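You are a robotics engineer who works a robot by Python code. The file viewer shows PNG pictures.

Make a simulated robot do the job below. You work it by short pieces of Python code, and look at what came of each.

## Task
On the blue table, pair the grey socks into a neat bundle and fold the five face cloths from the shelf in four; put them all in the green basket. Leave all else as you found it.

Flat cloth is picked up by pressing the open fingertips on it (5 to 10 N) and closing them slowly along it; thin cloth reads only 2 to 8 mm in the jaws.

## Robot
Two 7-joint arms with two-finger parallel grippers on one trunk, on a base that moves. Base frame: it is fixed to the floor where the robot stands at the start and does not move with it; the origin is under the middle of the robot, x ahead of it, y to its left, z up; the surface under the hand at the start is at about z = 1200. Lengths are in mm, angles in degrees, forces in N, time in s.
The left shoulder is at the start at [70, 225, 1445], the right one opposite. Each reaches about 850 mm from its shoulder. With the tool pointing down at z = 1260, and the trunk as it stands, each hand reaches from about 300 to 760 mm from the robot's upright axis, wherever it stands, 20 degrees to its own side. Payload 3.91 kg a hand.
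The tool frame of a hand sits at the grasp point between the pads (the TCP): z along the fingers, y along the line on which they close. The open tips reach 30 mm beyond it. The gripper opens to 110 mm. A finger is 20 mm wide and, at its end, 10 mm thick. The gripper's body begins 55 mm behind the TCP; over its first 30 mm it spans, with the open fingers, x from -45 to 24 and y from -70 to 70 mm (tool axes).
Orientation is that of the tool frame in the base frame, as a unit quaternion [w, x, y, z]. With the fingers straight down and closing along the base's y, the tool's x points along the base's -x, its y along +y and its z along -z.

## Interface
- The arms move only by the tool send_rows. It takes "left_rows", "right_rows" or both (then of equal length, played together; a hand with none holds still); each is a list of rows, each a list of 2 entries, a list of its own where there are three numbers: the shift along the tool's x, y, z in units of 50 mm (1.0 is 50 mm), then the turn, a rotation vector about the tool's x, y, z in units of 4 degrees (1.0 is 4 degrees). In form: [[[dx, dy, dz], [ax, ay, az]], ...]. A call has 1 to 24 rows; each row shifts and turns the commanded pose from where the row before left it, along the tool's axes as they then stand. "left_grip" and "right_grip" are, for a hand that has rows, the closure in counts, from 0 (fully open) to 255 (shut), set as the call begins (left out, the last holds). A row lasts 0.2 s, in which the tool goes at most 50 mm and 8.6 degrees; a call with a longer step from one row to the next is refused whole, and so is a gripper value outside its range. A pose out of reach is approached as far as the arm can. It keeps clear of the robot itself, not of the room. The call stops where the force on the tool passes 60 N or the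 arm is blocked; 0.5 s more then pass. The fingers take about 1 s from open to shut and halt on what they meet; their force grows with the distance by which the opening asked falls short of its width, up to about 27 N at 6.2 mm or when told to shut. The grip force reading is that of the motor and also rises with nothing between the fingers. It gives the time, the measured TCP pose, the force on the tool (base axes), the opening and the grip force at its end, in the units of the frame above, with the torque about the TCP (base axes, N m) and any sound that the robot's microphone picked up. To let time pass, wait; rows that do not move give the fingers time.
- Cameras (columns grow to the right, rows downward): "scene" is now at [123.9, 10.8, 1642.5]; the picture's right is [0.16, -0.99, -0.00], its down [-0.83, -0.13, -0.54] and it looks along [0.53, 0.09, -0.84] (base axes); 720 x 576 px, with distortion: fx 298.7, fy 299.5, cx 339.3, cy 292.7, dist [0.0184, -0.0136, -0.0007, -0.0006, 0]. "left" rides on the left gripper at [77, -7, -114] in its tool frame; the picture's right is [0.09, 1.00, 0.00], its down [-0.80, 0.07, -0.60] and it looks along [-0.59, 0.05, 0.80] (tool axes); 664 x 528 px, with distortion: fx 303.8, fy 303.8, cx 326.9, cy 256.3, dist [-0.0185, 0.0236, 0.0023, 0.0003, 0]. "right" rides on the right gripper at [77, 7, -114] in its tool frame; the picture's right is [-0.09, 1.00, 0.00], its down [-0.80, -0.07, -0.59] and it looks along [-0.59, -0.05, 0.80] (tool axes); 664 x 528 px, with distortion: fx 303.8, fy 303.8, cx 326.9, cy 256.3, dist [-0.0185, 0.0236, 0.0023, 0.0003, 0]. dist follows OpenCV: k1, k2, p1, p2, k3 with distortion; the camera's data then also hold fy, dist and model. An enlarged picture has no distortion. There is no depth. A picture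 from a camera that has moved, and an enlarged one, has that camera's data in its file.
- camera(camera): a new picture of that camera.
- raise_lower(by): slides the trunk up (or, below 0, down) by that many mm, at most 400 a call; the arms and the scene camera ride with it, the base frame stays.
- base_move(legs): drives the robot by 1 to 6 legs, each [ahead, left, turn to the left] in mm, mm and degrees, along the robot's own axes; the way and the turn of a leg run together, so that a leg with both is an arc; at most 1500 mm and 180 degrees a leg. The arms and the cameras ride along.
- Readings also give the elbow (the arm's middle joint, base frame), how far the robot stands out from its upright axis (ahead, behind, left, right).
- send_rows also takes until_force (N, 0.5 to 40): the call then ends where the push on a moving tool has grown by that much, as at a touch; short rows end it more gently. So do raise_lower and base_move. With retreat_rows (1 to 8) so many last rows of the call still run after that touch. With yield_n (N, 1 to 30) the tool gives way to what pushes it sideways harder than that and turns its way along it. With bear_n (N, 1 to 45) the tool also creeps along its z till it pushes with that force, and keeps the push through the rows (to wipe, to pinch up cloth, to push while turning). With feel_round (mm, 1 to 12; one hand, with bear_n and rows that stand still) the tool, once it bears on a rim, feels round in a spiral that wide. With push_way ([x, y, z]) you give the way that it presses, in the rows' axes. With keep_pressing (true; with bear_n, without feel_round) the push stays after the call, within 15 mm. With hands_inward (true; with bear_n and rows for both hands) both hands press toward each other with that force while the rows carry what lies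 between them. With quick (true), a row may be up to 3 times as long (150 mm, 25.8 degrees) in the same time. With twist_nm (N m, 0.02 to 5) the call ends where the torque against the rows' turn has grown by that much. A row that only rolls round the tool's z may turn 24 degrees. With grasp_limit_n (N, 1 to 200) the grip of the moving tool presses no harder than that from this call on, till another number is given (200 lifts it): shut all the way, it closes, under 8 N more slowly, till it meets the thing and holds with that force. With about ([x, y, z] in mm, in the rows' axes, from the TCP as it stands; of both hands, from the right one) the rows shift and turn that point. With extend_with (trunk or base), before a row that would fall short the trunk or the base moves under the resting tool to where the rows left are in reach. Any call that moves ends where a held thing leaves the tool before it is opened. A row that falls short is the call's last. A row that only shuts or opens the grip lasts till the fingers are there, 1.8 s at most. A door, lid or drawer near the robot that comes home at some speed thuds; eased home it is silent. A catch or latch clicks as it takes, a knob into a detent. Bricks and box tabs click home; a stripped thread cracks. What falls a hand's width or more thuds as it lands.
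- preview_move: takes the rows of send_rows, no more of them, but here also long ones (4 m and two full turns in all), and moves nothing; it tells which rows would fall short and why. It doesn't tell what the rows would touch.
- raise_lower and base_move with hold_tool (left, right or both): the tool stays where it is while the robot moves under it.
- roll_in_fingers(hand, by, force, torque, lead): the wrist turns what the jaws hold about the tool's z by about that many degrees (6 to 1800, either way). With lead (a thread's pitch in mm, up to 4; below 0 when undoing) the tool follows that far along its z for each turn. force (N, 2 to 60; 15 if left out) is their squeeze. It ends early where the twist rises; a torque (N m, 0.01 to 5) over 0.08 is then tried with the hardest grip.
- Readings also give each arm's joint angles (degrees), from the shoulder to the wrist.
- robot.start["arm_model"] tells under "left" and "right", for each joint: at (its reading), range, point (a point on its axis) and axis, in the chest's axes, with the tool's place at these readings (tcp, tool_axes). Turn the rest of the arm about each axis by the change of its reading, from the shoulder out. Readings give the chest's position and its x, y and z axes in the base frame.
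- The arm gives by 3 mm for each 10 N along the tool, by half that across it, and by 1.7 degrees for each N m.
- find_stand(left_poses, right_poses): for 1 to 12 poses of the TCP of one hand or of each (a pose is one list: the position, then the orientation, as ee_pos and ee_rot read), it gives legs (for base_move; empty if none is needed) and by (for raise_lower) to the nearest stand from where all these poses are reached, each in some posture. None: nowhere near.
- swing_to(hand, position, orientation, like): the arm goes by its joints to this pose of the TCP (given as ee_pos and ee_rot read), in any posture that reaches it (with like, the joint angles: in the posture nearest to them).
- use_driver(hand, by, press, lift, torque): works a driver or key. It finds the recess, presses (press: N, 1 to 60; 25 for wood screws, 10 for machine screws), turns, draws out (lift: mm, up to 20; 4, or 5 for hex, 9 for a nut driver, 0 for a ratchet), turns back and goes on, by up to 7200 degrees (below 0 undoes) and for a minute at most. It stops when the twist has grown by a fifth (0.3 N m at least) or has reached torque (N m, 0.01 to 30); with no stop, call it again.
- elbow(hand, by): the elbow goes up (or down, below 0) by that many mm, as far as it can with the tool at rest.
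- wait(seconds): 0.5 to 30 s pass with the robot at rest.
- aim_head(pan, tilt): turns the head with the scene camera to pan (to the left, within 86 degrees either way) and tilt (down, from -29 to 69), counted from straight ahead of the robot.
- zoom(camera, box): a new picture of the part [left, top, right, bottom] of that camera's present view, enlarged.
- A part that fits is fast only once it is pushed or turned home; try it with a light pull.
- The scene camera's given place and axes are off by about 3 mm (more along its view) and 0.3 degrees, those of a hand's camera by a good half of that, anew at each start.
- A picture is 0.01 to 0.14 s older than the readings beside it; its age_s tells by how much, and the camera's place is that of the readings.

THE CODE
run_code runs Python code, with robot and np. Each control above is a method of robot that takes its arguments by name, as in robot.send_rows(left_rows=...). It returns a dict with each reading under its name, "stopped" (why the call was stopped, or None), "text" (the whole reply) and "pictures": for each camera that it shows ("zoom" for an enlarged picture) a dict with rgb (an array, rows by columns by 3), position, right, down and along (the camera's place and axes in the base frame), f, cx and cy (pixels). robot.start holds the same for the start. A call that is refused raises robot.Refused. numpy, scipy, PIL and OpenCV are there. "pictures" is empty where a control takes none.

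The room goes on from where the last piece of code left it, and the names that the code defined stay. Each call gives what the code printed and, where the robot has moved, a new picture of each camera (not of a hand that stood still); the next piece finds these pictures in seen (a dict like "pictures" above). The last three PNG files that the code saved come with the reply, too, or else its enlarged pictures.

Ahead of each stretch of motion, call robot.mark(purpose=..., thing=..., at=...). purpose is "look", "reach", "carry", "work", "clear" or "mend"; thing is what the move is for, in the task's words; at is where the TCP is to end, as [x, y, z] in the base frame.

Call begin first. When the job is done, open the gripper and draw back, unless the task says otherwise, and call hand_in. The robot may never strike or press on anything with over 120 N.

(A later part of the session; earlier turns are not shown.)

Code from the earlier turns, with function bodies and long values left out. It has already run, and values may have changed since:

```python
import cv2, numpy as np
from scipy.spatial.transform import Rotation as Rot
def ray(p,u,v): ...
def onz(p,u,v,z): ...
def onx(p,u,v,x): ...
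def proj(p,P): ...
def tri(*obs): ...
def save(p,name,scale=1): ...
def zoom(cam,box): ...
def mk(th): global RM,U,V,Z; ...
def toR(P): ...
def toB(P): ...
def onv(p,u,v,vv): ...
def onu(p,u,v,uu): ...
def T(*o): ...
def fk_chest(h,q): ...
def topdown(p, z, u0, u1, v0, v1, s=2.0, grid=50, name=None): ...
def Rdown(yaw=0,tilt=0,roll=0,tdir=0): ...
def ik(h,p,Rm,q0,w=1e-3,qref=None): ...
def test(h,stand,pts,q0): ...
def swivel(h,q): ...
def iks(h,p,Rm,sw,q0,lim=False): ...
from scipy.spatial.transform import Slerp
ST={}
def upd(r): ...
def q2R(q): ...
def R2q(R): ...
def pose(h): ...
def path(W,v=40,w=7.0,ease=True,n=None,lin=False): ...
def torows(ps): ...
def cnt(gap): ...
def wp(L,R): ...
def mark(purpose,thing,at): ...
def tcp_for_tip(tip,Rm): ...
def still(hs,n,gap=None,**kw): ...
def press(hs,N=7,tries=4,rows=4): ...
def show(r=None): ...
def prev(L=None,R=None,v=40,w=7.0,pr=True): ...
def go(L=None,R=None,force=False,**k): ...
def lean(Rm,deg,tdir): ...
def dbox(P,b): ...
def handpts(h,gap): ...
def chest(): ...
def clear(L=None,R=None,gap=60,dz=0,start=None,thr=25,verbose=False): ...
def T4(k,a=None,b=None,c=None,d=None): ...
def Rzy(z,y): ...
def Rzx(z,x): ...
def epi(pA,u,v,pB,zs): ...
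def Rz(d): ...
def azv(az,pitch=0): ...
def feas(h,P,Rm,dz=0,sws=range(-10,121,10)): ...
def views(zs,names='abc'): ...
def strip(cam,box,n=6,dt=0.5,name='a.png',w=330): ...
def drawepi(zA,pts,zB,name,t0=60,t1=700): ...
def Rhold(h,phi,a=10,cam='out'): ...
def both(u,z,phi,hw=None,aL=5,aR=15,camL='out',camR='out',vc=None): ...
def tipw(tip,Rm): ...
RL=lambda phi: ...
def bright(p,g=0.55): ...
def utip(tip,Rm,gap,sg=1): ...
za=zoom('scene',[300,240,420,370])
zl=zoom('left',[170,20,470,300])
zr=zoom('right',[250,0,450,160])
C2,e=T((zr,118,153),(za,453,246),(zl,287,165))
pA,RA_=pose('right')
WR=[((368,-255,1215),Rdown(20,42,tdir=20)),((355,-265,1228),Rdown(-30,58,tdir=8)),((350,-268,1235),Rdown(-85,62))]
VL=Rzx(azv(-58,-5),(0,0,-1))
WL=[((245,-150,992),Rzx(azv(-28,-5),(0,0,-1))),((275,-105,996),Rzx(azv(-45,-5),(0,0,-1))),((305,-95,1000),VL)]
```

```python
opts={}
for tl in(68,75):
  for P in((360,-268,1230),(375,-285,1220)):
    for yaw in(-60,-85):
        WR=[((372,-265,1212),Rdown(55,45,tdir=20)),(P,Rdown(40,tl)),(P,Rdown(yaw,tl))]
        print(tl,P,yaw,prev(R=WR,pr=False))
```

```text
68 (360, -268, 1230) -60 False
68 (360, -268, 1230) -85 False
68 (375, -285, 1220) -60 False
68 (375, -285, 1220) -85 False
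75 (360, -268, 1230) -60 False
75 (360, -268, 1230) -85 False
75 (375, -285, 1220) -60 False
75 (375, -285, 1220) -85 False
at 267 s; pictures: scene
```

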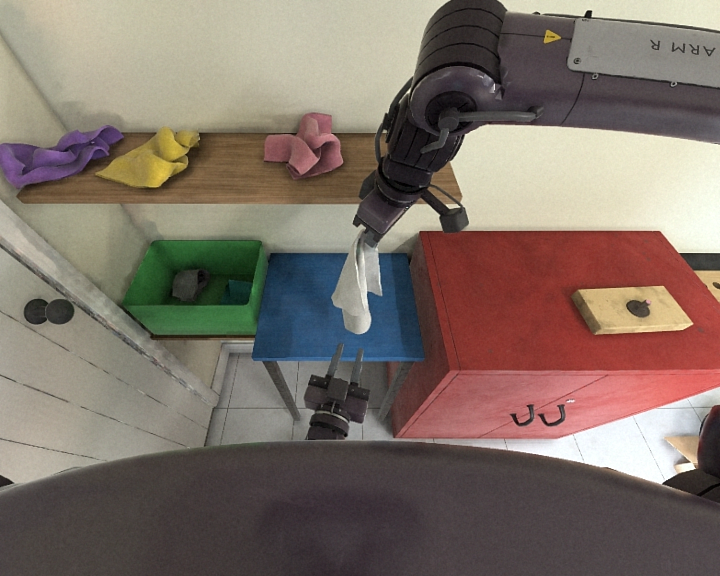

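```python
WR=[((372,-262,1212),Rdown(52,45,tdir=20)),((380,-275,1222),Rdown(40,72))]
clear(R=WR,gap=4)
r=go(R=WR,v=22,w=6)
r=upd(robot.elbow(hand='right',by=-220)); show(r)
WR=[((370,-272,1228),Rdown(0,70)),((360,-268,1232),Rdown(-45,69)),((355,-268,1235),Rdown(-85,68))]
print(prev(L=WL,R=WR))
```

```text
right ikerr 3.4 N 10 j4min 108 j4max 135 j6min -54 end [ 125.   17. -122.  132.  -84.  -54.  172.] {}
t 269.9 stopped: None | sound: []
  left [ 234.5 -195.1  990.1] z [0.96, -0.26, -0.09] y [0.26, 0.97, 0.0] F [-0.3  2.3 -1.1] gap 30.6 gf 0.1 q [-48, -8, -28, 112, 1, 16, -25] elb [-255.   -7. 1141.]
  right [ 380.9 -275.5 1221.8] z [0.94, 0.01, -0.33] y [-0.22, 0.77, -0.6] F [-1.1  0.3  0. ] gap 3.1 gf 27.0 q [126, 17, -122, 133, -84, -53, 173] elb [ 197. -478. 1513.]
t 270.4 stopped: None | sound: []
  left [ 234.4 -194.7  990.2] z [0.96, -0.26, -0.09] y [0.26, 0.97, -0.0] F [-0.3  2.5 -0.9] gap 30.6 gf 0.0 q [-48, -8, -28, 112, 1, 16, -25] elb [-255.   -7. 1141.]
  right [ 380.2 -275.1 1222. ] z [0.94, 0.01, -0.33] y [-0.22, 0.77, -0.6] F [-2.1 -0.2  1. ] gap 3.1 gf 26.9 q [126, 17, -122, 133, -84, -53, 173] elb [ 197. -478. 1513.]
  >> right hand out of reach, approached as far as the arm can: row 1
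PREVIEW: right hand would fall short: row 1, 2, 3, 4, 5, 6, 7, 8, 9, 10, 12, 14, 17 (row 1: joint 5, 7 at its end (1 is at the shoulder); short by 3.0 mm and 4.0 degrees; another posture of the arm reaches the last pose; with extend_with the robot looks for a place from which the rows are in reach)
False
at 270 s; pictures: scene, right
```

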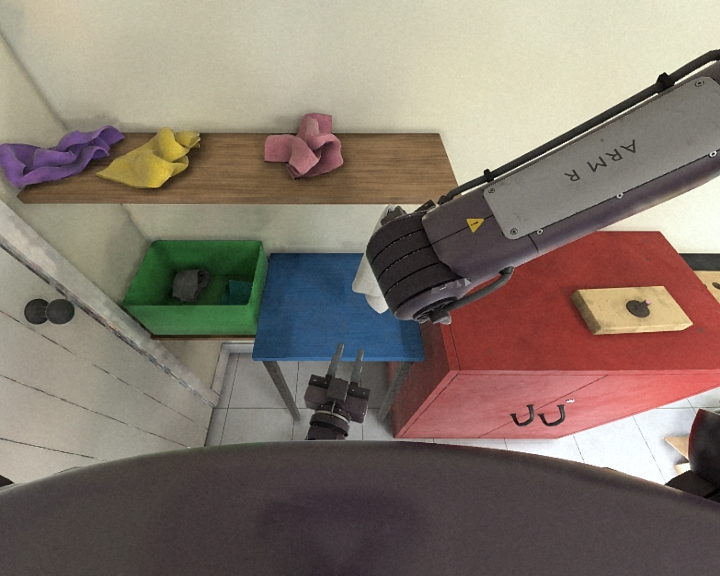

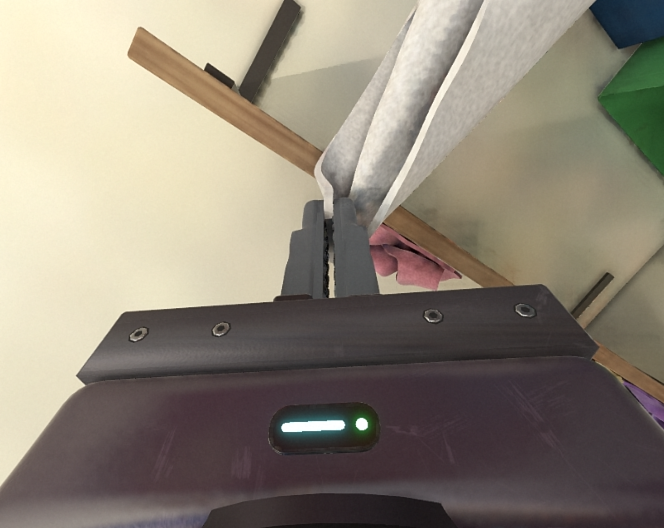

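```python
def sweep(h,P,Rm,sw1,q=None,n=9,pr=True):
    c=chest(); q=np.array(ST[h+'_joint angles'],float) if q is None else q
    p0,R0=pose(h); sw0=swivel(h,q); sl=Slerp([0,1],Rot.from_matrix([R0,Rm]))
    for s in np.linspace(0.2,1,5): q,e=iks(h,p0+(np.array(P)-p0)*s-c,sl(s).as_matrix(),sw0,q)
    for sw in np.linspace(sw0,sw1,n):
        q,e=iks(h,np.array(P)-c,Rm,sw,q)
        if pr: print('  ',round(sw),round(e,1),q.round(0),(fk_chest(h,q)[2][3]+c).round(0))
    return q
for P,Rm in (((385,-270,1220),Rz(28)@Rdown(40,72)),((390,-280,1220),Rz(18)@Rdown(40,74))):
    print(P); sweep('right',P,Rm,25)
```

```text
(385, -270, 1220)
   146 0.0 [ 145.   30. -167.  136.   23.  -42.   81.] [ 118. -552. 1555.]
   131 0.0 [ 139.   44. -158.  137.   14.  -41.   73.] [ 112. -610. 1504.]
   116 0.0 [ 126.   57. -143.  137.    5.  -40.   64.] [ 101. -651. 1441.]
   101 0.0 [ 101.   67. -115.  137.   -4.  -40.   56.] [  86. -675. 1369.]
   86 0.0 [ 62.  68. -73. 137. -13. -41.  47.] [  69. -678. 1295.]
   70 0.0 [ 32.  60. -41. 136. -21. -42.  38.] [  50. -660. 1223.]
   55 0.0 [ 17.  48. -24. 136. -30. -44.  30.] [  31. -623. 1158.]
   40 0.0 [  9.  34. -13. 136. -38. -46.  21.] [  14. -570. 1106.]
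   25 0.0 [  5.  20.  -6. 135. -46. -50.  12.] [  -0. -506. 1071.]
(390, -280, 1220)
   146 0.0 [ 143.   29. -159.  137.    8.  -55.   95.] [ 128. -546. 1551.]
   131 0.0 [ 135.   43. -151.  137.    6.  -55.   81.] [ 126. -602. 1498.]
   116 0.0 [ 121.   55. -138.  137.    4.  -54.   68.] [ 118. -643. 1434.]
   101 0.0 [  97.   64. -114.  137.    1.  -54.   55.] [ 103. -666. 1362.]
   86 0.0 [ 63.  65. -79. 137.  -1. -54.  42.] [  82. -670. 1288.]
   70 0.0 [ 33.  59. -50. 137.  -4. -54.  28.] [  57. -655. 1217.]
   55 0.0 [ 16.  48. -33. 137.  -6. -55.  15.] [  29. -621. 1154.]
   40 0.0 [  7.  35. -23. 137.  -8. -55.   1.] [   1. -570. 1103.]
   25 0.0 [  0.  21. -17. 137. -10. -56. -13.] [ -26. -507. 1068.]
at 270 s; pictures: none, as the robot has not moved
```

```python
r=go(R=[((385,-270,1220),Rz(28)@Rdown(40,72))],v=22,w=6)
r=upd(robot.elbow(hand='right',by=-330)); show(r)
WR=[((372,-270,1226),Rz(20)@Rdown(-5,70)),((362,-268,1232),Rz(14)@Rdown(-50,69)),((355,-268,1235),Rz(10)@Rdown(-88,68))]
print(prev(L=WL,R=WR))
```

```text
t 274.3 stopped: None | sound: []
  left [ 234.3 -195.   990.1] z [0.96, -0.26, -0.09] y [0.26, 0.97, -0.0] F [-0.1  1.8 -1.9] gap 30.6 gf 0.0 q [-48, -8, -28, 112, 1, 16, -25] elb [-255.   -7. 1140.]
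  right [ 384.8 -270.6 1219.9] z [0.84, 0.44, -0.31] y [-0.53, 0.58, -0.62] F [-1.5  0.9  1.2] gap 3.1 gf 27.2 q [129, 56, -145, 138, 6, -41, 64] elb [ 103. -648. 1448.]
t 277.5 stopped: None | sound: []
  left [ 234.4 -195.1  990.2] z [0.96, -0.26, -0.09] y [0.26, 0.97, 0.0] F [-0.6  2.  -1.4] gap 30.6 gf 0.1 q [-48, -8, -28, 112, 1, 16, -25] elb [-255.   -7. 1140.]
  right [ 384.8 -270.9 1219.8] z [0.84, 0.45, -0.31] y [-0.54, 0.58, -0.61] F [-0.6  1.1 -0.4] gap 3.1 gf 27.2 q [19, 51, -26, 137, -29, -44, 32] elb [  37. -633. 1172.]
  >> right hand out of reach, approached as far as the arm can: row 1
True
at 278 s; pictures: scene, right
```

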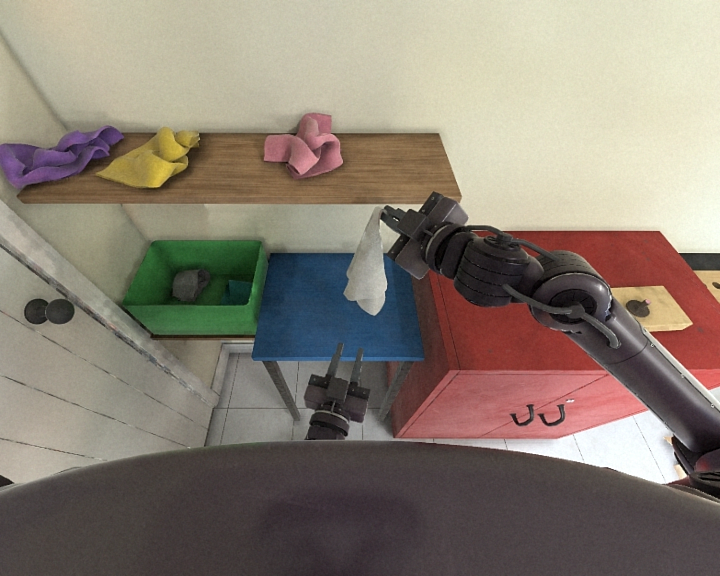

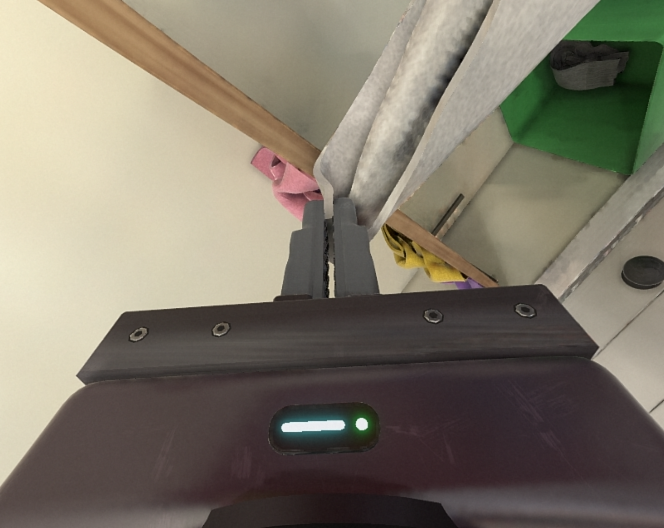

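```python
r=go(L=WL,R=WR,v=22,w=6)
r=upd(robot.wait(seconds=4.0))
za=zoom('scene',[300,200,440,340]); zl=zoom('left',[170,20,470,300]); views([za,zl])
```

```text
t 284.1 stopped: None | sound: []
  left [304.9 -94.5 999.3] z [0.53, -0.84, -0.08] y [0.85, 0.53, -0.0] F [-1.8  0.8 -1.4] gap 30.6 gf 0.1 q [-19, 29, -8, 108, -40, 16, 14] elb [-113.  186. 1094.]
  right [ 355.3 -266.8 1235.1] z [0.91, 0.16, -0.37] y [0.36, 0.1, 0.93] F [-0.9  1.9 -1.4] gap 3.1 gf 27.2 q [36, 47, -60, 143, 32, -79, 122] elb [  90. -611. 1179.]
at 288 s; pictures: scene, right, left, a.png, b.png
```

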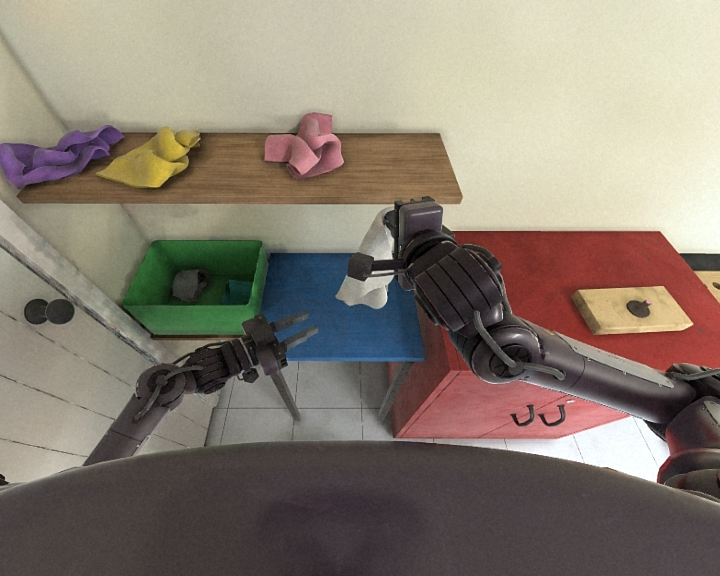

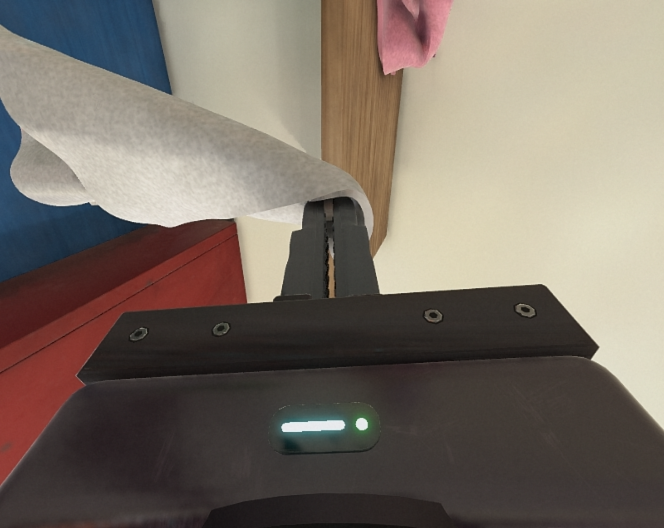

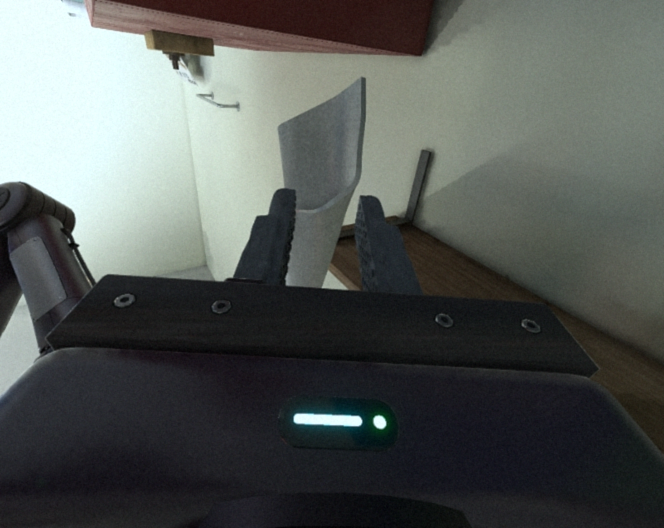

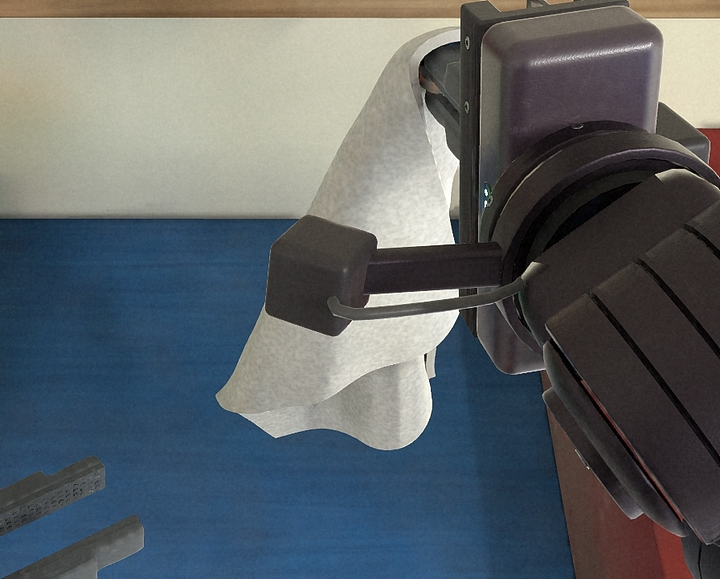

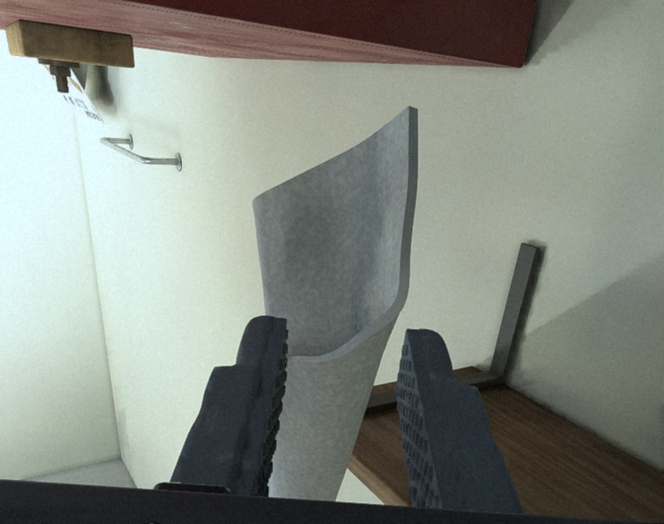

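```python
for dz in(0,94):
  for P,yaw,tl in(((300,-230,1130),-85,20),((330,-230,1170),-85,22),((350,-220,1190),-85,28),((300,-230,1150),-85,28)):
    print(dz,P,yaw,tl,feas('right',P,Rdown(yaw,tl),dz=dz,sws=(0,15,30,45,60)))
```

```text
0 (300, -230, 1130) -85 20 []
0 (330, -230, 1170) -85 22 []
0 (350, -220, 1190) -85 28 []
0 (300, -230, 1150) -85 28 []
94 (300, -230, 1130) -85 20 [(0, [-2, -9, -17, 119, -54, -108, 150]), (15, [2, 5, -30, 122, -19, -104, 133]), (30, [11, 17, -46, 122, 20, -105, 114]), (45, [26, 23, -64, 119, 55, -109, 97])]
94 (330, -230, 1170) -85 22 [(0, [5, -12, -16, 118, -48, -112, 144]), (15, [8, 2, -29, 120, -15, -108, 128]), (30, [17, 14, -44, 120, 21, -109, 110]), (45, [31, 21, -60, 118, 53, -113, 95])]
94 (350, -220, 1190) -85 28 [(0, [9, -15, -15, 116, -61, -111, 154]), (15, [11, 0, -27, 119, -29, -106, 139]), (30, [19, 12, -42, 120, 10, -105, 119]), (45, [32, 19, -59, 118, 47, -108, 100])]
94 (300, -230, 1150) -85 28 [(0, [-2, -10, -16, 123, -70, -108, 164]), (15, [1, 5, -27, 125, -40, -103, 151]), (30, [8, 18, -42, 127, -2, -100, 132]), (45, [22, 26, -61, 126, 36, -102, 113]), (60, [39, 28, -80, 123, 67, -107, 99])]
at 288 s; pictures: none, as the robot has not moved
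```

```python
r=upd(robot.raise_lower(by=94,hold_tool='both')); show(r)
WR=[((345,-240,1195),Rdown(-85,24))]
WL=[((290,-70,950),VL)]
clear(L=WL,R=WR,gap=30)
r=go(L=WL,R=WR,v=20,w=5)
r=upd(robot.wait(seconds=6.0))
za=zoom('scene',[290,250,430,390]); zl=zoom('left',[170,20,470,300]); views([za,zl])
```

```text
t 291.2 stopped: None | sound: []
  left [304.9 -94.2 999.3] z [0.53, -0.84, -0.08] y [0.85, 0.53, -0.0] F [-1.   0.7 -1.6] gap 30.6 gf 0.1 q [-13, 26, -15, 88, -40, 26, 3] elb [ -88.  172. 1175.]
  right [ 356.2 -266.7 1234.4] z [0.92, 0.16, -0.37] y [0.36, 0.1, 0.93] F [-2.2  1.4 -0.7] gap 3.1 gf 26.6 q [80, 47, -125, 135, 59, -70, 138] elb [ 166. -614. 1396.]
left ikerr 0.0 N 8 j4min 79 j4max 88 j6min 27 end [ -6.  36. -34.  79. -21.  39.  11.] {}
right ikerr 0.2 N 8 j4min 121 j4max 135 j6min -110 end [  16.   10.  -36.  121.   10. -110.  113.] {}
t 294.9 stopped: None | sound: []
  left [290.9 -70.2 950.5] z [0.53, -0.84, -0.09] y [0.85, 0.53, 0.0] F [-0.1  1.1 -2.7] gap 30.6 gf 0.1 q [-10, 28, -19, 76, -40, 34, -3] elb [ -75.  177. 1176.]
  right [ 344.  -240.8 1195.7] z [0.4, 0.0, -0.91] y [0.91, 0.08, 0.4] F [ 1.2  0.3 -0.5] gap 3.1 gf 26.6 q [15, 9, -35, 122, 6, -110, 115] elb [  48. -439. 1160.]
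at 301 s; pictures: scene, right, left, a.png, b.png
```

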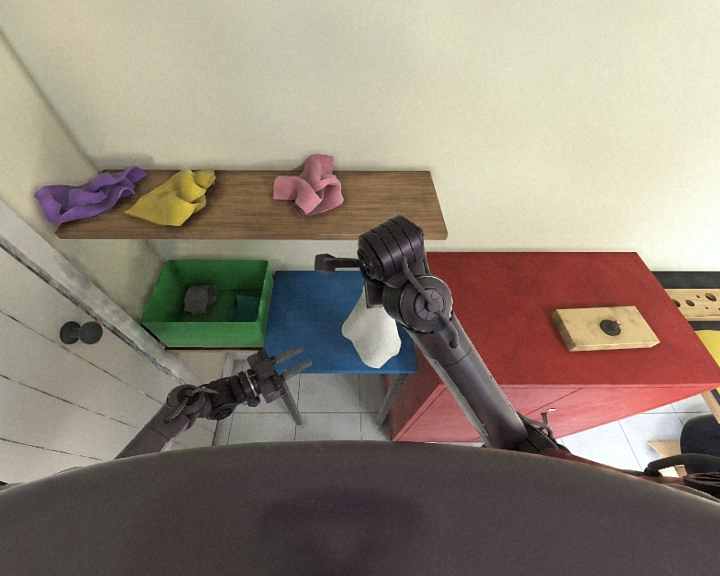

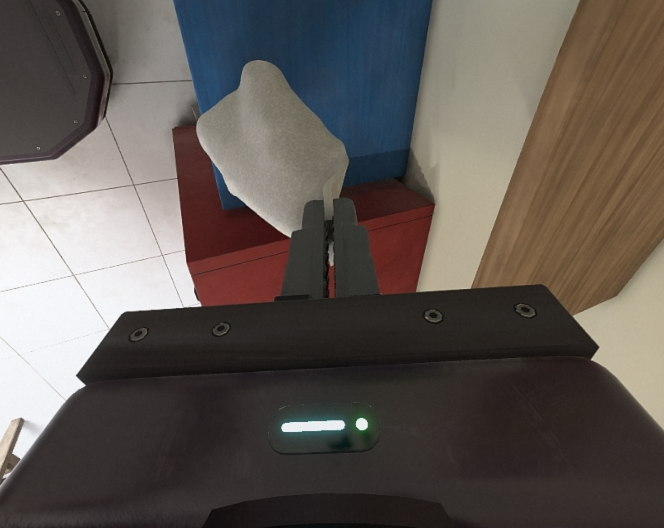

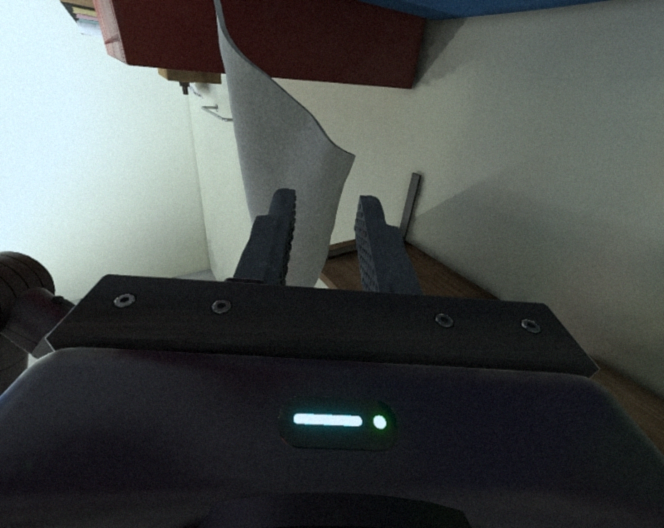

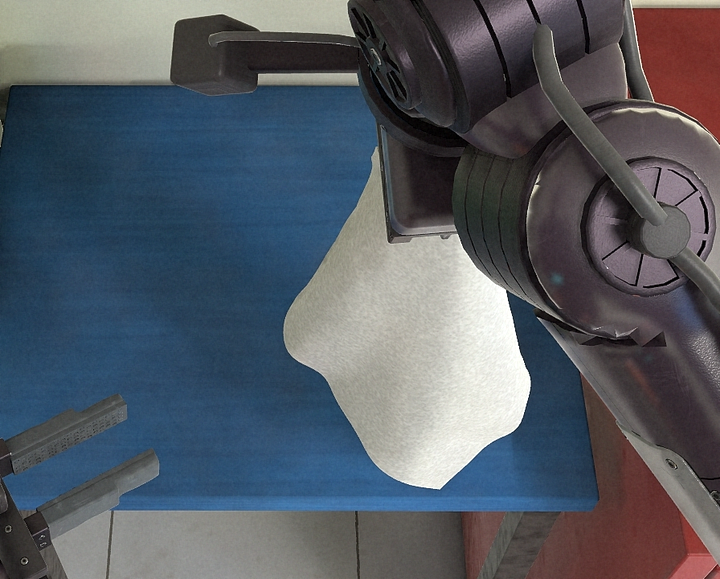

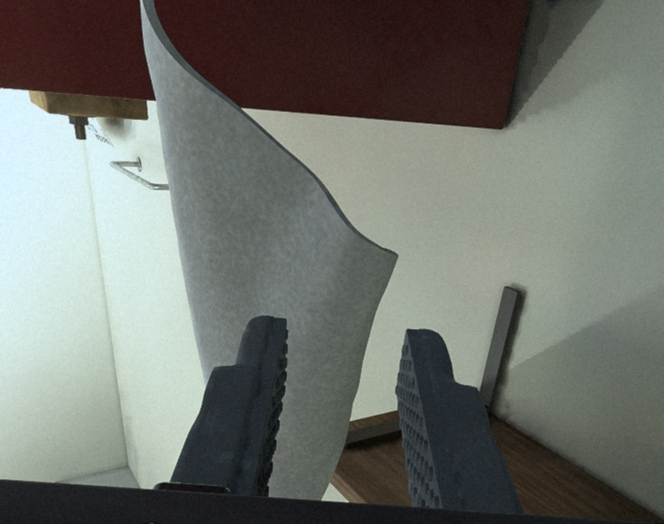

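```python
for P,tl in(((295,-245,1150),26),((295,-245,1130),24),((300,-245,1110),20)):
    WR=[(P,Rdown(-60,tl)),(P,Rdown(40,tl))]
    print(P,tl,prev(R=WR,pr=False))
```

```text
(295, -245, 1150) 26 False
(295, -245, 1130) 24 False
(300, -245, 1110) 20 False
at 302 s; pictures: scene
```

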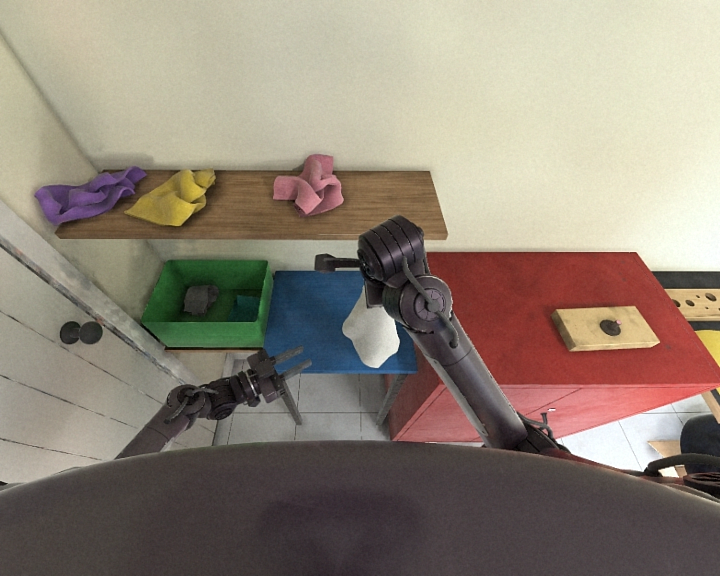

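```python
WR=[((295,-245,1130),Rdown(-60,24)),(None,Rdown(40,24))]
prev(R=WR)
for P,tl,td,y1 in(((295,-245,1130),32,0,40),((295,-245,1130),36,10,40),((295,-245,1080),26,0,40),((295,-245,1130),30,20,40),((295,-245,1130),24,0,10),((295,-245,1150),26,0,-5)):
    WR=[(P,Rdown(-60,tl,tdir=td)),(P,Rdown(y1,tl,tdir=td))]
    print(P,tl,td,y1,prev(R=WR,pr=False))
```

```text
PREVIEW: right hand would fall short: row 17, 18 (row 17: the arm would meet the robot's body; short by 0.0 mm and 5.0 degrees; another posture of the arm reaches the last pose; with extend_with the robot looks for a place from which the rows are in reach)
(295, -245, 1130) 32 0 40 True
(295, -245, 1130) 36 10 40 True
(295, -245, 1080) 26 0 40 True
(295, -245, 1130) 30 20 40 True
(295, -245, 1130) 24 0 10 True
(295, -245, 1150) 26 0 -5 True
at 302 s; pictures: scene
```

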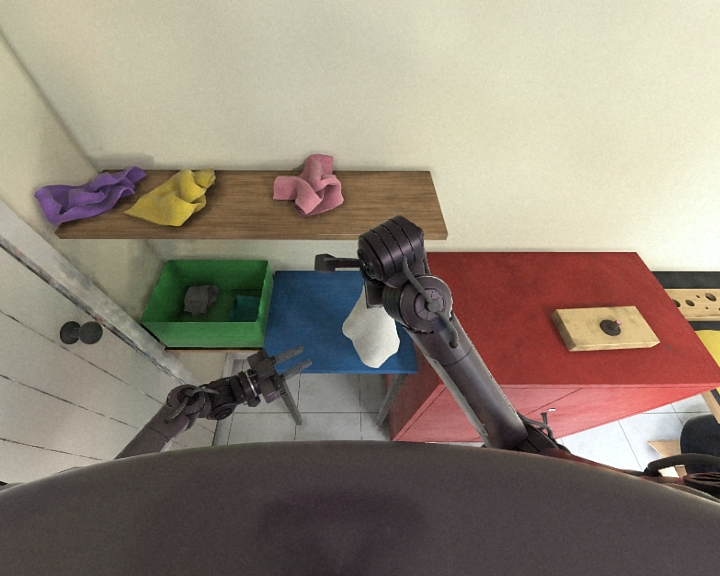

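```python
WR=[((305,-245,1160),Rdown(-55,28,tdir=5)),((288,-245,1140),Rdown(30,30,tdir=10))]
WL=[((275,-65,935),VL),((255,-65,920),VL)]
clear(L=WL,R=WR,gap=30)
r=go(L=WL,R=WR,v=20,w=5)
r=upd(robot.wait(seconds=5.0))
za=zoom('scene',[290,280,430,420]); zl=zoom('left',[170,20,470,300]); views([za,zl])
```

```text
left ikerr 0.0 N 18 j4min 75 j4max 76 j6min 35 end [ -5.  39. -46.  75.  -8.  45.  16.] {}
right ikerr 0.0 N 18 j4min 122 j4max 131 j6min -110 end [ -4.  16. -31. 131. -15. -92.  21.] {}
t 307.4 stopped: None | sound: []
  left [255.5 -65.8 920.4] z [0.53, -0.85, -0.09] y [0.85, 0.53, 0.0] F [-0.8  1.1 -2.7] gap 30.6 gf 0.1 q [-12, 28, -21, 72, -40, 39, -7] elb [ -83.  178. 1177.]
  right [ 288.3 -245.8 1140.5] z [0.49, 0.09, -0.87] y [-0.46, 0.87, -0.17] F [-1.1  0.8 -0.2] gap 3.1 gf 27.3 q [-6, 11, -26, 132, -29, -93, 28] elb [ -57. -456. 1148.]
at 312 s; pictures: scene, right, left, a.png, b.png
```

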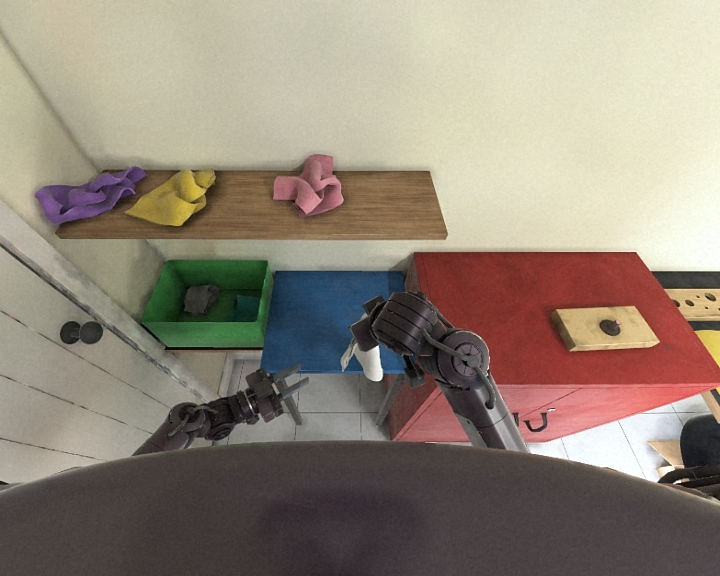

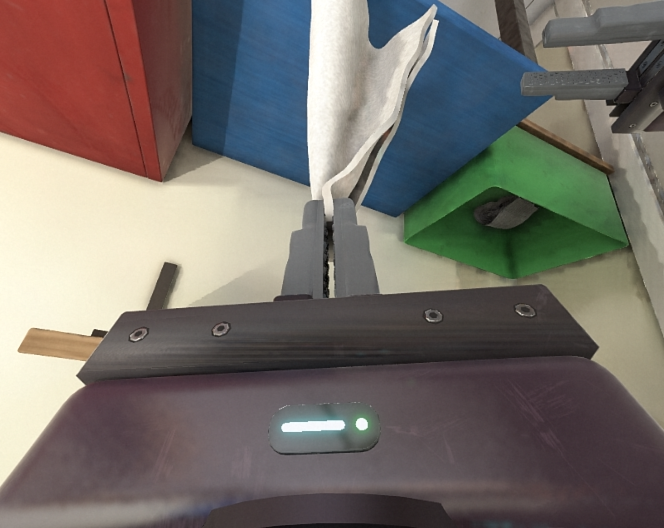

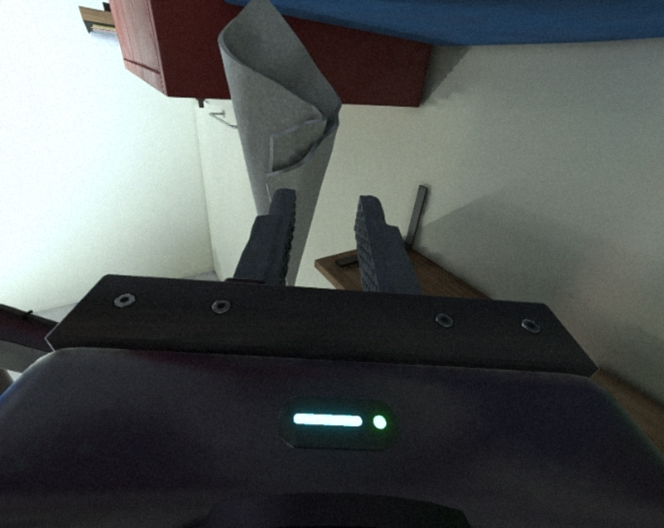

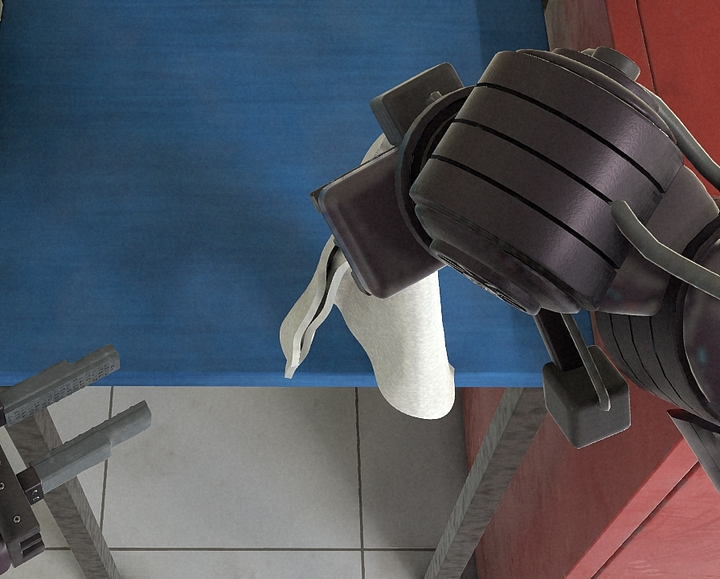

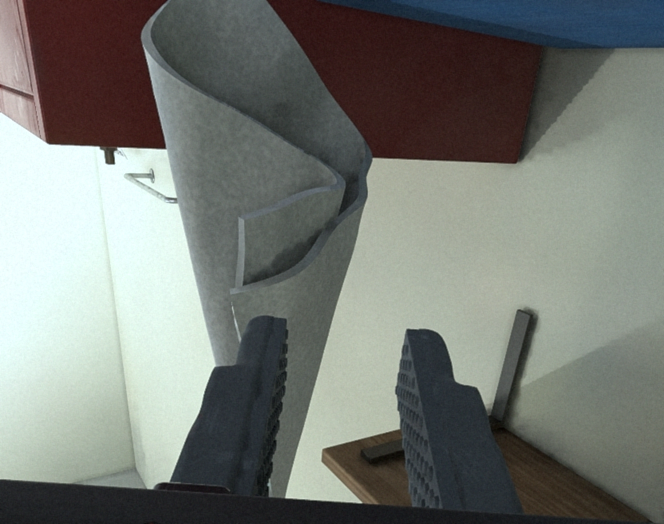

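```python
print('B1',T((zl,232,291),(za,289,377)),'B2',T((zl,242,218),(seen['right'],435,6)))
for P,yaw,tl,td in(((300,-245,1150),20,28,100),((300,-245,1150),25,28,80),((300,-245,1150),30,30,65),((300,-260,1170),20,30,95)):
    print(P,yaw,tl,td,feas('right',P,Rdown(yaw,tl,tdir=td),sws=(20,40,60,80)))
    for mid in([],[((295,-245,1140),Rdown(28,42,tdir=40))],[((295,-245,1140),Rdown(28,40,tdir=35)),((295,-245,1145),Rdown(yaw,40,tdir=70))]):
        print('   ',prev(R=mid+[(P,Rdown(yaw,tl,tdir=td))],pr=False))
```

```text
B1 (array([ 277. , -186.6,  926.2]), [1.2, 1.2]) B2 (array([ 282.6, -183.9,  897.9]), [0.8, 0.8])
(300, -245, 1150) 20 28 100 [(80, [59, 43, -62, 108, -81, -1, 128])]
    False
    False
    False
(300, -245, 1150) 25 28 80 [(80, [56, 47, -62, 116, -75, -10, 123])]
    False
    False
    False
(300, -245, 1150) 30 30 65 [(80, [54, 50, -62, 122, -69, -19, 118])]
    False
    False
    False
(300, -260, 1170) 20 30 95 [(80, [59, 48, -60, 112, -79, 1, 128])]
    False
    False
    False
at 312 s; pictures: scene
```

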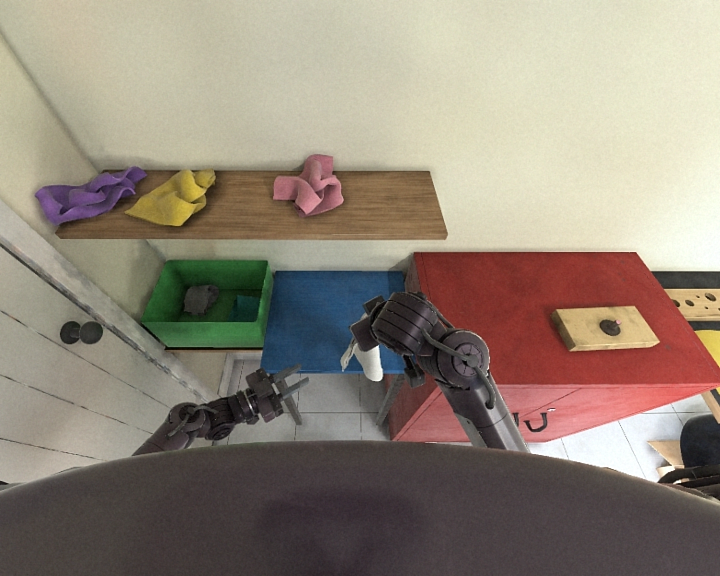

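```python
zr=zoom('right',[330,0,490,127])
C=T((zl,242,218),(seen['right'],435,6))[0]
for px in((275,205),(310,192),(338,185)):
    o,r_=ray(zl,*px); print(px,[ (np.round(toR(o+r_*t)).tolist(),np.round(proj(zr,o+r_*t)[0]).tolist()) for t in (240,255,270,285)])
save(zr,'a.png')
Rg=Rzx(azv(-25,-4),(0,0,-1))
WL=[((235,-125,908),Rzx(azv(-38,-5),(0,0,-1))),(C+[0,0,4]-50*Rg[:,2],Rg)]
clear(L=WL,gap=30)
mark('reach','white face cloth, second corner',C)
r=go(L=WL,v=22,w=6)
za=zoom('scene',[305,330,395,410]); zl=zoom('left',[220,80,440,260]); views([za,zl],'bc')
```

```text
(275, 205) [([294.0, -179.0, 892.0], [415.0, 72.0]), ([300.0, -193.0, 895.0], [344.0, 78.0]), ([307.0, -206.0, 897.0], [273.0, 84.0]), ([314.0, -219.0, 899.0], [203.0, 90.0])]
(310, 192) [([306.0, -174.0, 887.0], [397.0, 125.0]), ([313.0, -187.0, 889.0], [329.0, 134.0]), ([321.0, -200.0, 891.0], [262.0, 142.0]), ([328.0, -213.0, 893.0], [195.0, 151.0])]
(338, 185) [([315.0, -169.0, 883.0], [388.0, 167.0]), ([323.0, -181.0, 885.0], [322.0, 177.0]), ([331.0, -194.0, 887.0], [258.0, 188.0]), ([339.0, -206.0, 889.0], [194.0, 198.0])]
left ikerr 0.0 N 6 j4min 72 j4max 78 j6min 35 end [-26.   3. -25.  74.  -1.  36.  -8.] {}
t 314.9 stopped: None | sound: []
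  left [ 237.3 -162.1  904.8] z [0.9, -0.42, -0.07] y [0.42, 0.91, 0.0] F [-0.4  1.4 -0.7] gap 30.6 gf 0.1 q [-27, -1, -16, 74, -13, 36, -17] elb [-166.   32. 1169.]
  right [ 288.2 -246.7 1140.5] z [0.49, 0.09, -0.87] y [-0.46, 0.87, -0.17] F [ 1.3 -0.5  0.6] gap 3.1 gf 26.9 q [-6, 12, -26, 131, -29, -93, 28] elb [ -56. -457. 1148.]
at 315 s; pictures: scene, left, a.png, b.png, c.png
```

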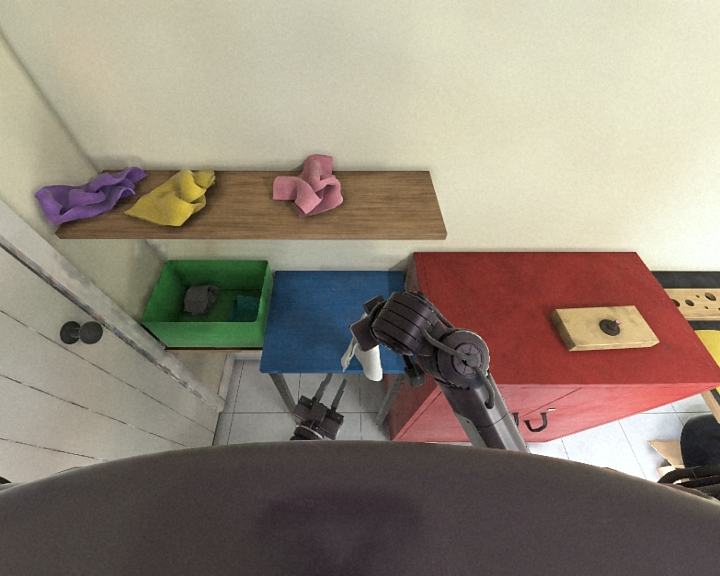

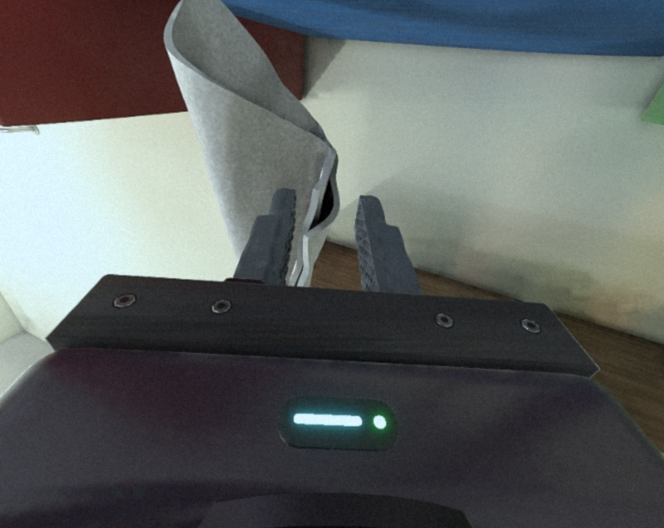

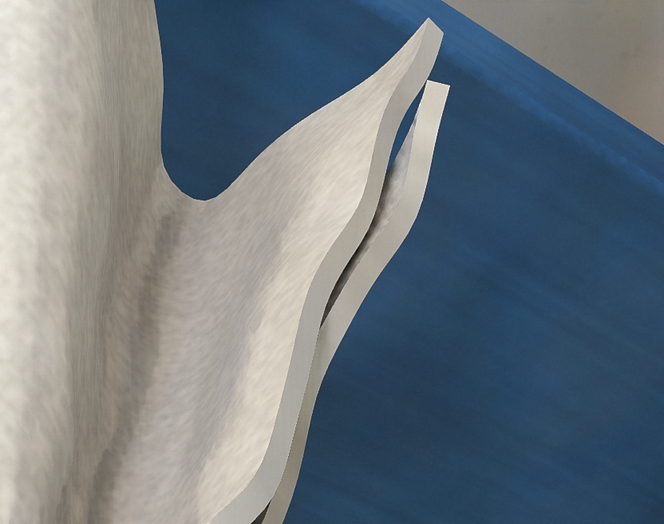

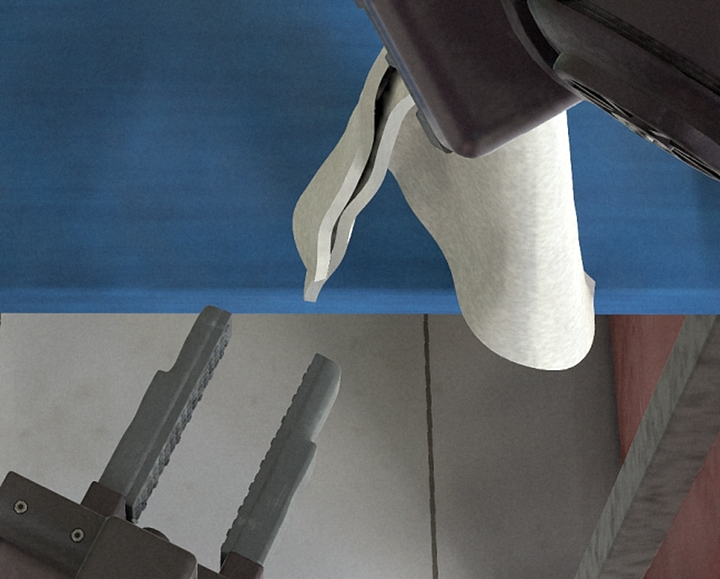

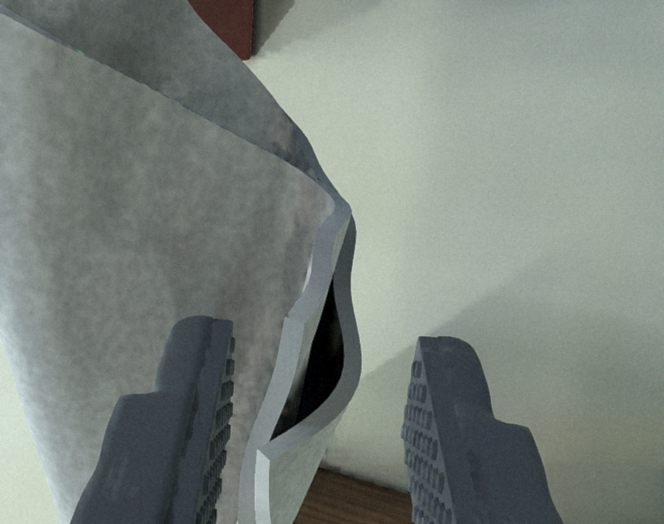

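```python
C,e=T((zl,295,319),(za,310,300));print(C,e)
Rg=Rzx(azv(-22,-18),(0,0,-1))
P=C-6*Rg[:,0]-6*Rg[:,2]
r=go(L=[(P-22*Rg[:,2],Rg),(P,Rg)],gl=26,v=14,quiet=True)
r=still(['left'],3,gap=0); show(r)
za=zoom('scene',[305,330,395,410]); zl=zoom('left',[220,100,440,280]); zr=zoom('right',[330,0,490,127]); views([za,zl,zr])
```

```text
[ 284.2 -189.7  899.4] [0.8, 0.8]
t 318.2 stopped: None | sound: []
  left [ 280.5 -188.6  907.6] z [0.88, -0.36, -0.3] y [0.37, 0.93, -0.0] F [-0.3  2.  -0.8] gap 3.4 gf 26.9 q [-26, -7, -18, 81, -4, 13, -17] elb [-161.    2. 1169.]
  right [ 288.2 -246.8 1140.5] z [0.49, 0.09, -0.87] y [-0.46, 0.87, -0.17] F [ 1.5 -0.6  0.3] gap 3.1 gf 26.6 q [-6, 11, -26, 131, -29, -93, 28] elb [ -56. -457. 1148.]
at 318 s; pictures: scene, left, a.png, b.png, c.png
```

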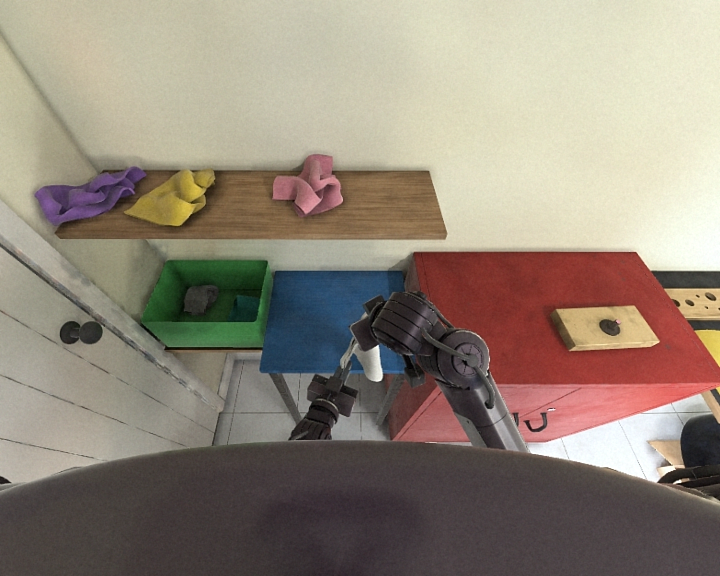

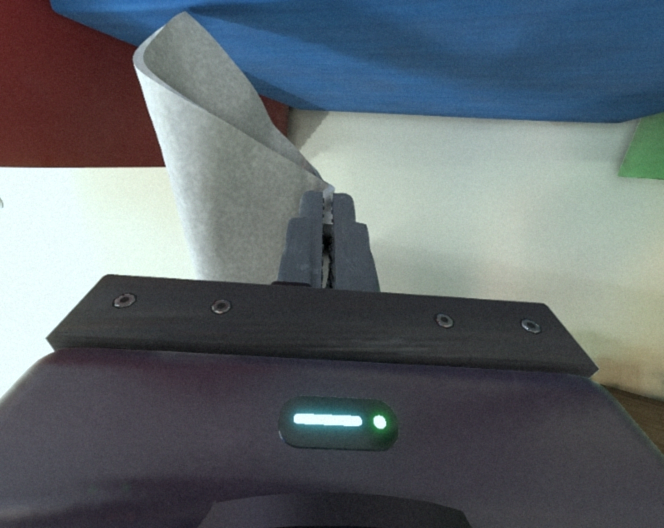

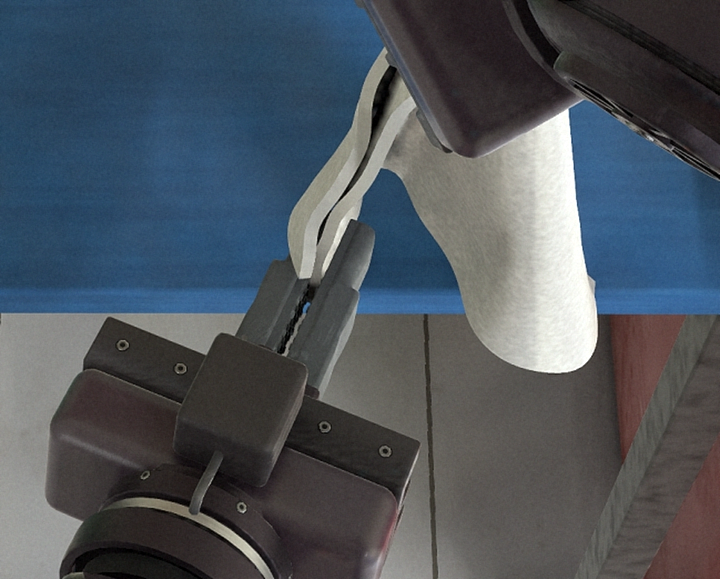

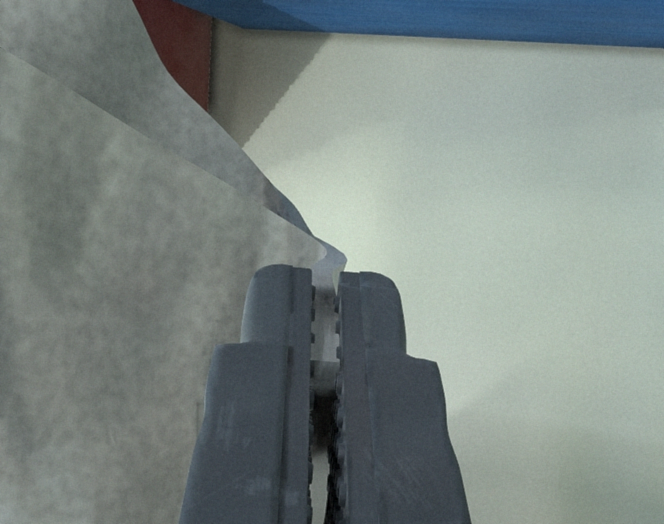

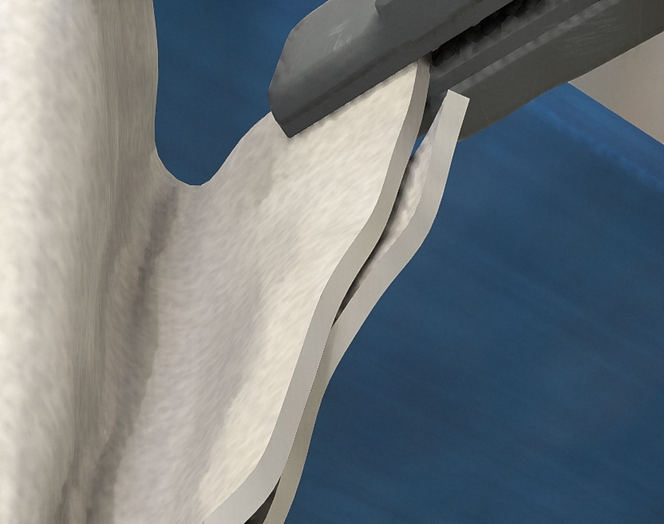

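```python
Rr=lambda phi,l=12: lean(Rdown(0,phi),l,90)
WL=[((245,-178,925),Rzx(azv(-18,-22),(0,.35,-1))),((250,-115,985),Rzx(azv(-8,-32),(0,.9,-.5))),((295,-58,1072),Rhold('left',48,0))]
WR=[((288,-252,1130),Rdown(22,32,tdir=10)),((292,-268,1105),lean(Rdown(10,33),8,90)),((290,-275,1088),Rr(33))]
clear(L=WL,R=WR,gap=4)
mark('work','spread the white face cloth',(295,-58,1072))
r=go(L=WL,R=WR,v=25,w=6.5)
za=zoom('scene',[250,270,450,430])
```

```text
left ikerr 0.0 N 14 j4min 81 j4max 126 j6min -42 end [ -32.   -4.  -26.  126.   36.  -42. -115.] {}
right ikerr 0.0 N 14 j4min 129 j4max 131 j6min -93 end [-17.  18. -25. 129.  -1. -72.  36.] {}
t 322.6 stopped: None | sound: []
  left [ 295.1  -57.9 1071.2] z [0.74, -0.0, -0.67] y [0.67, 0.0, 0.74] F [ 0.1  1.3 -1.9] gap 3.1 gf 26.6 q [-28, 5, -30, 126, 41, -44, -108] elb [-171.   61. 1172.]
  right [ 289.6 -274.2 1087.7] z [0.55, 0.17, -0.82] y [0.0, 0.98, 0.21] F [-0.4  1.2 -1.2] gap 3.1 gf 27.3 q [-14, 25, -25, 130, -15, -72, 56] elb [ -92. -524. 1172.]
at 323 s; pictures: scene, right, left, 486_zoom.png
```

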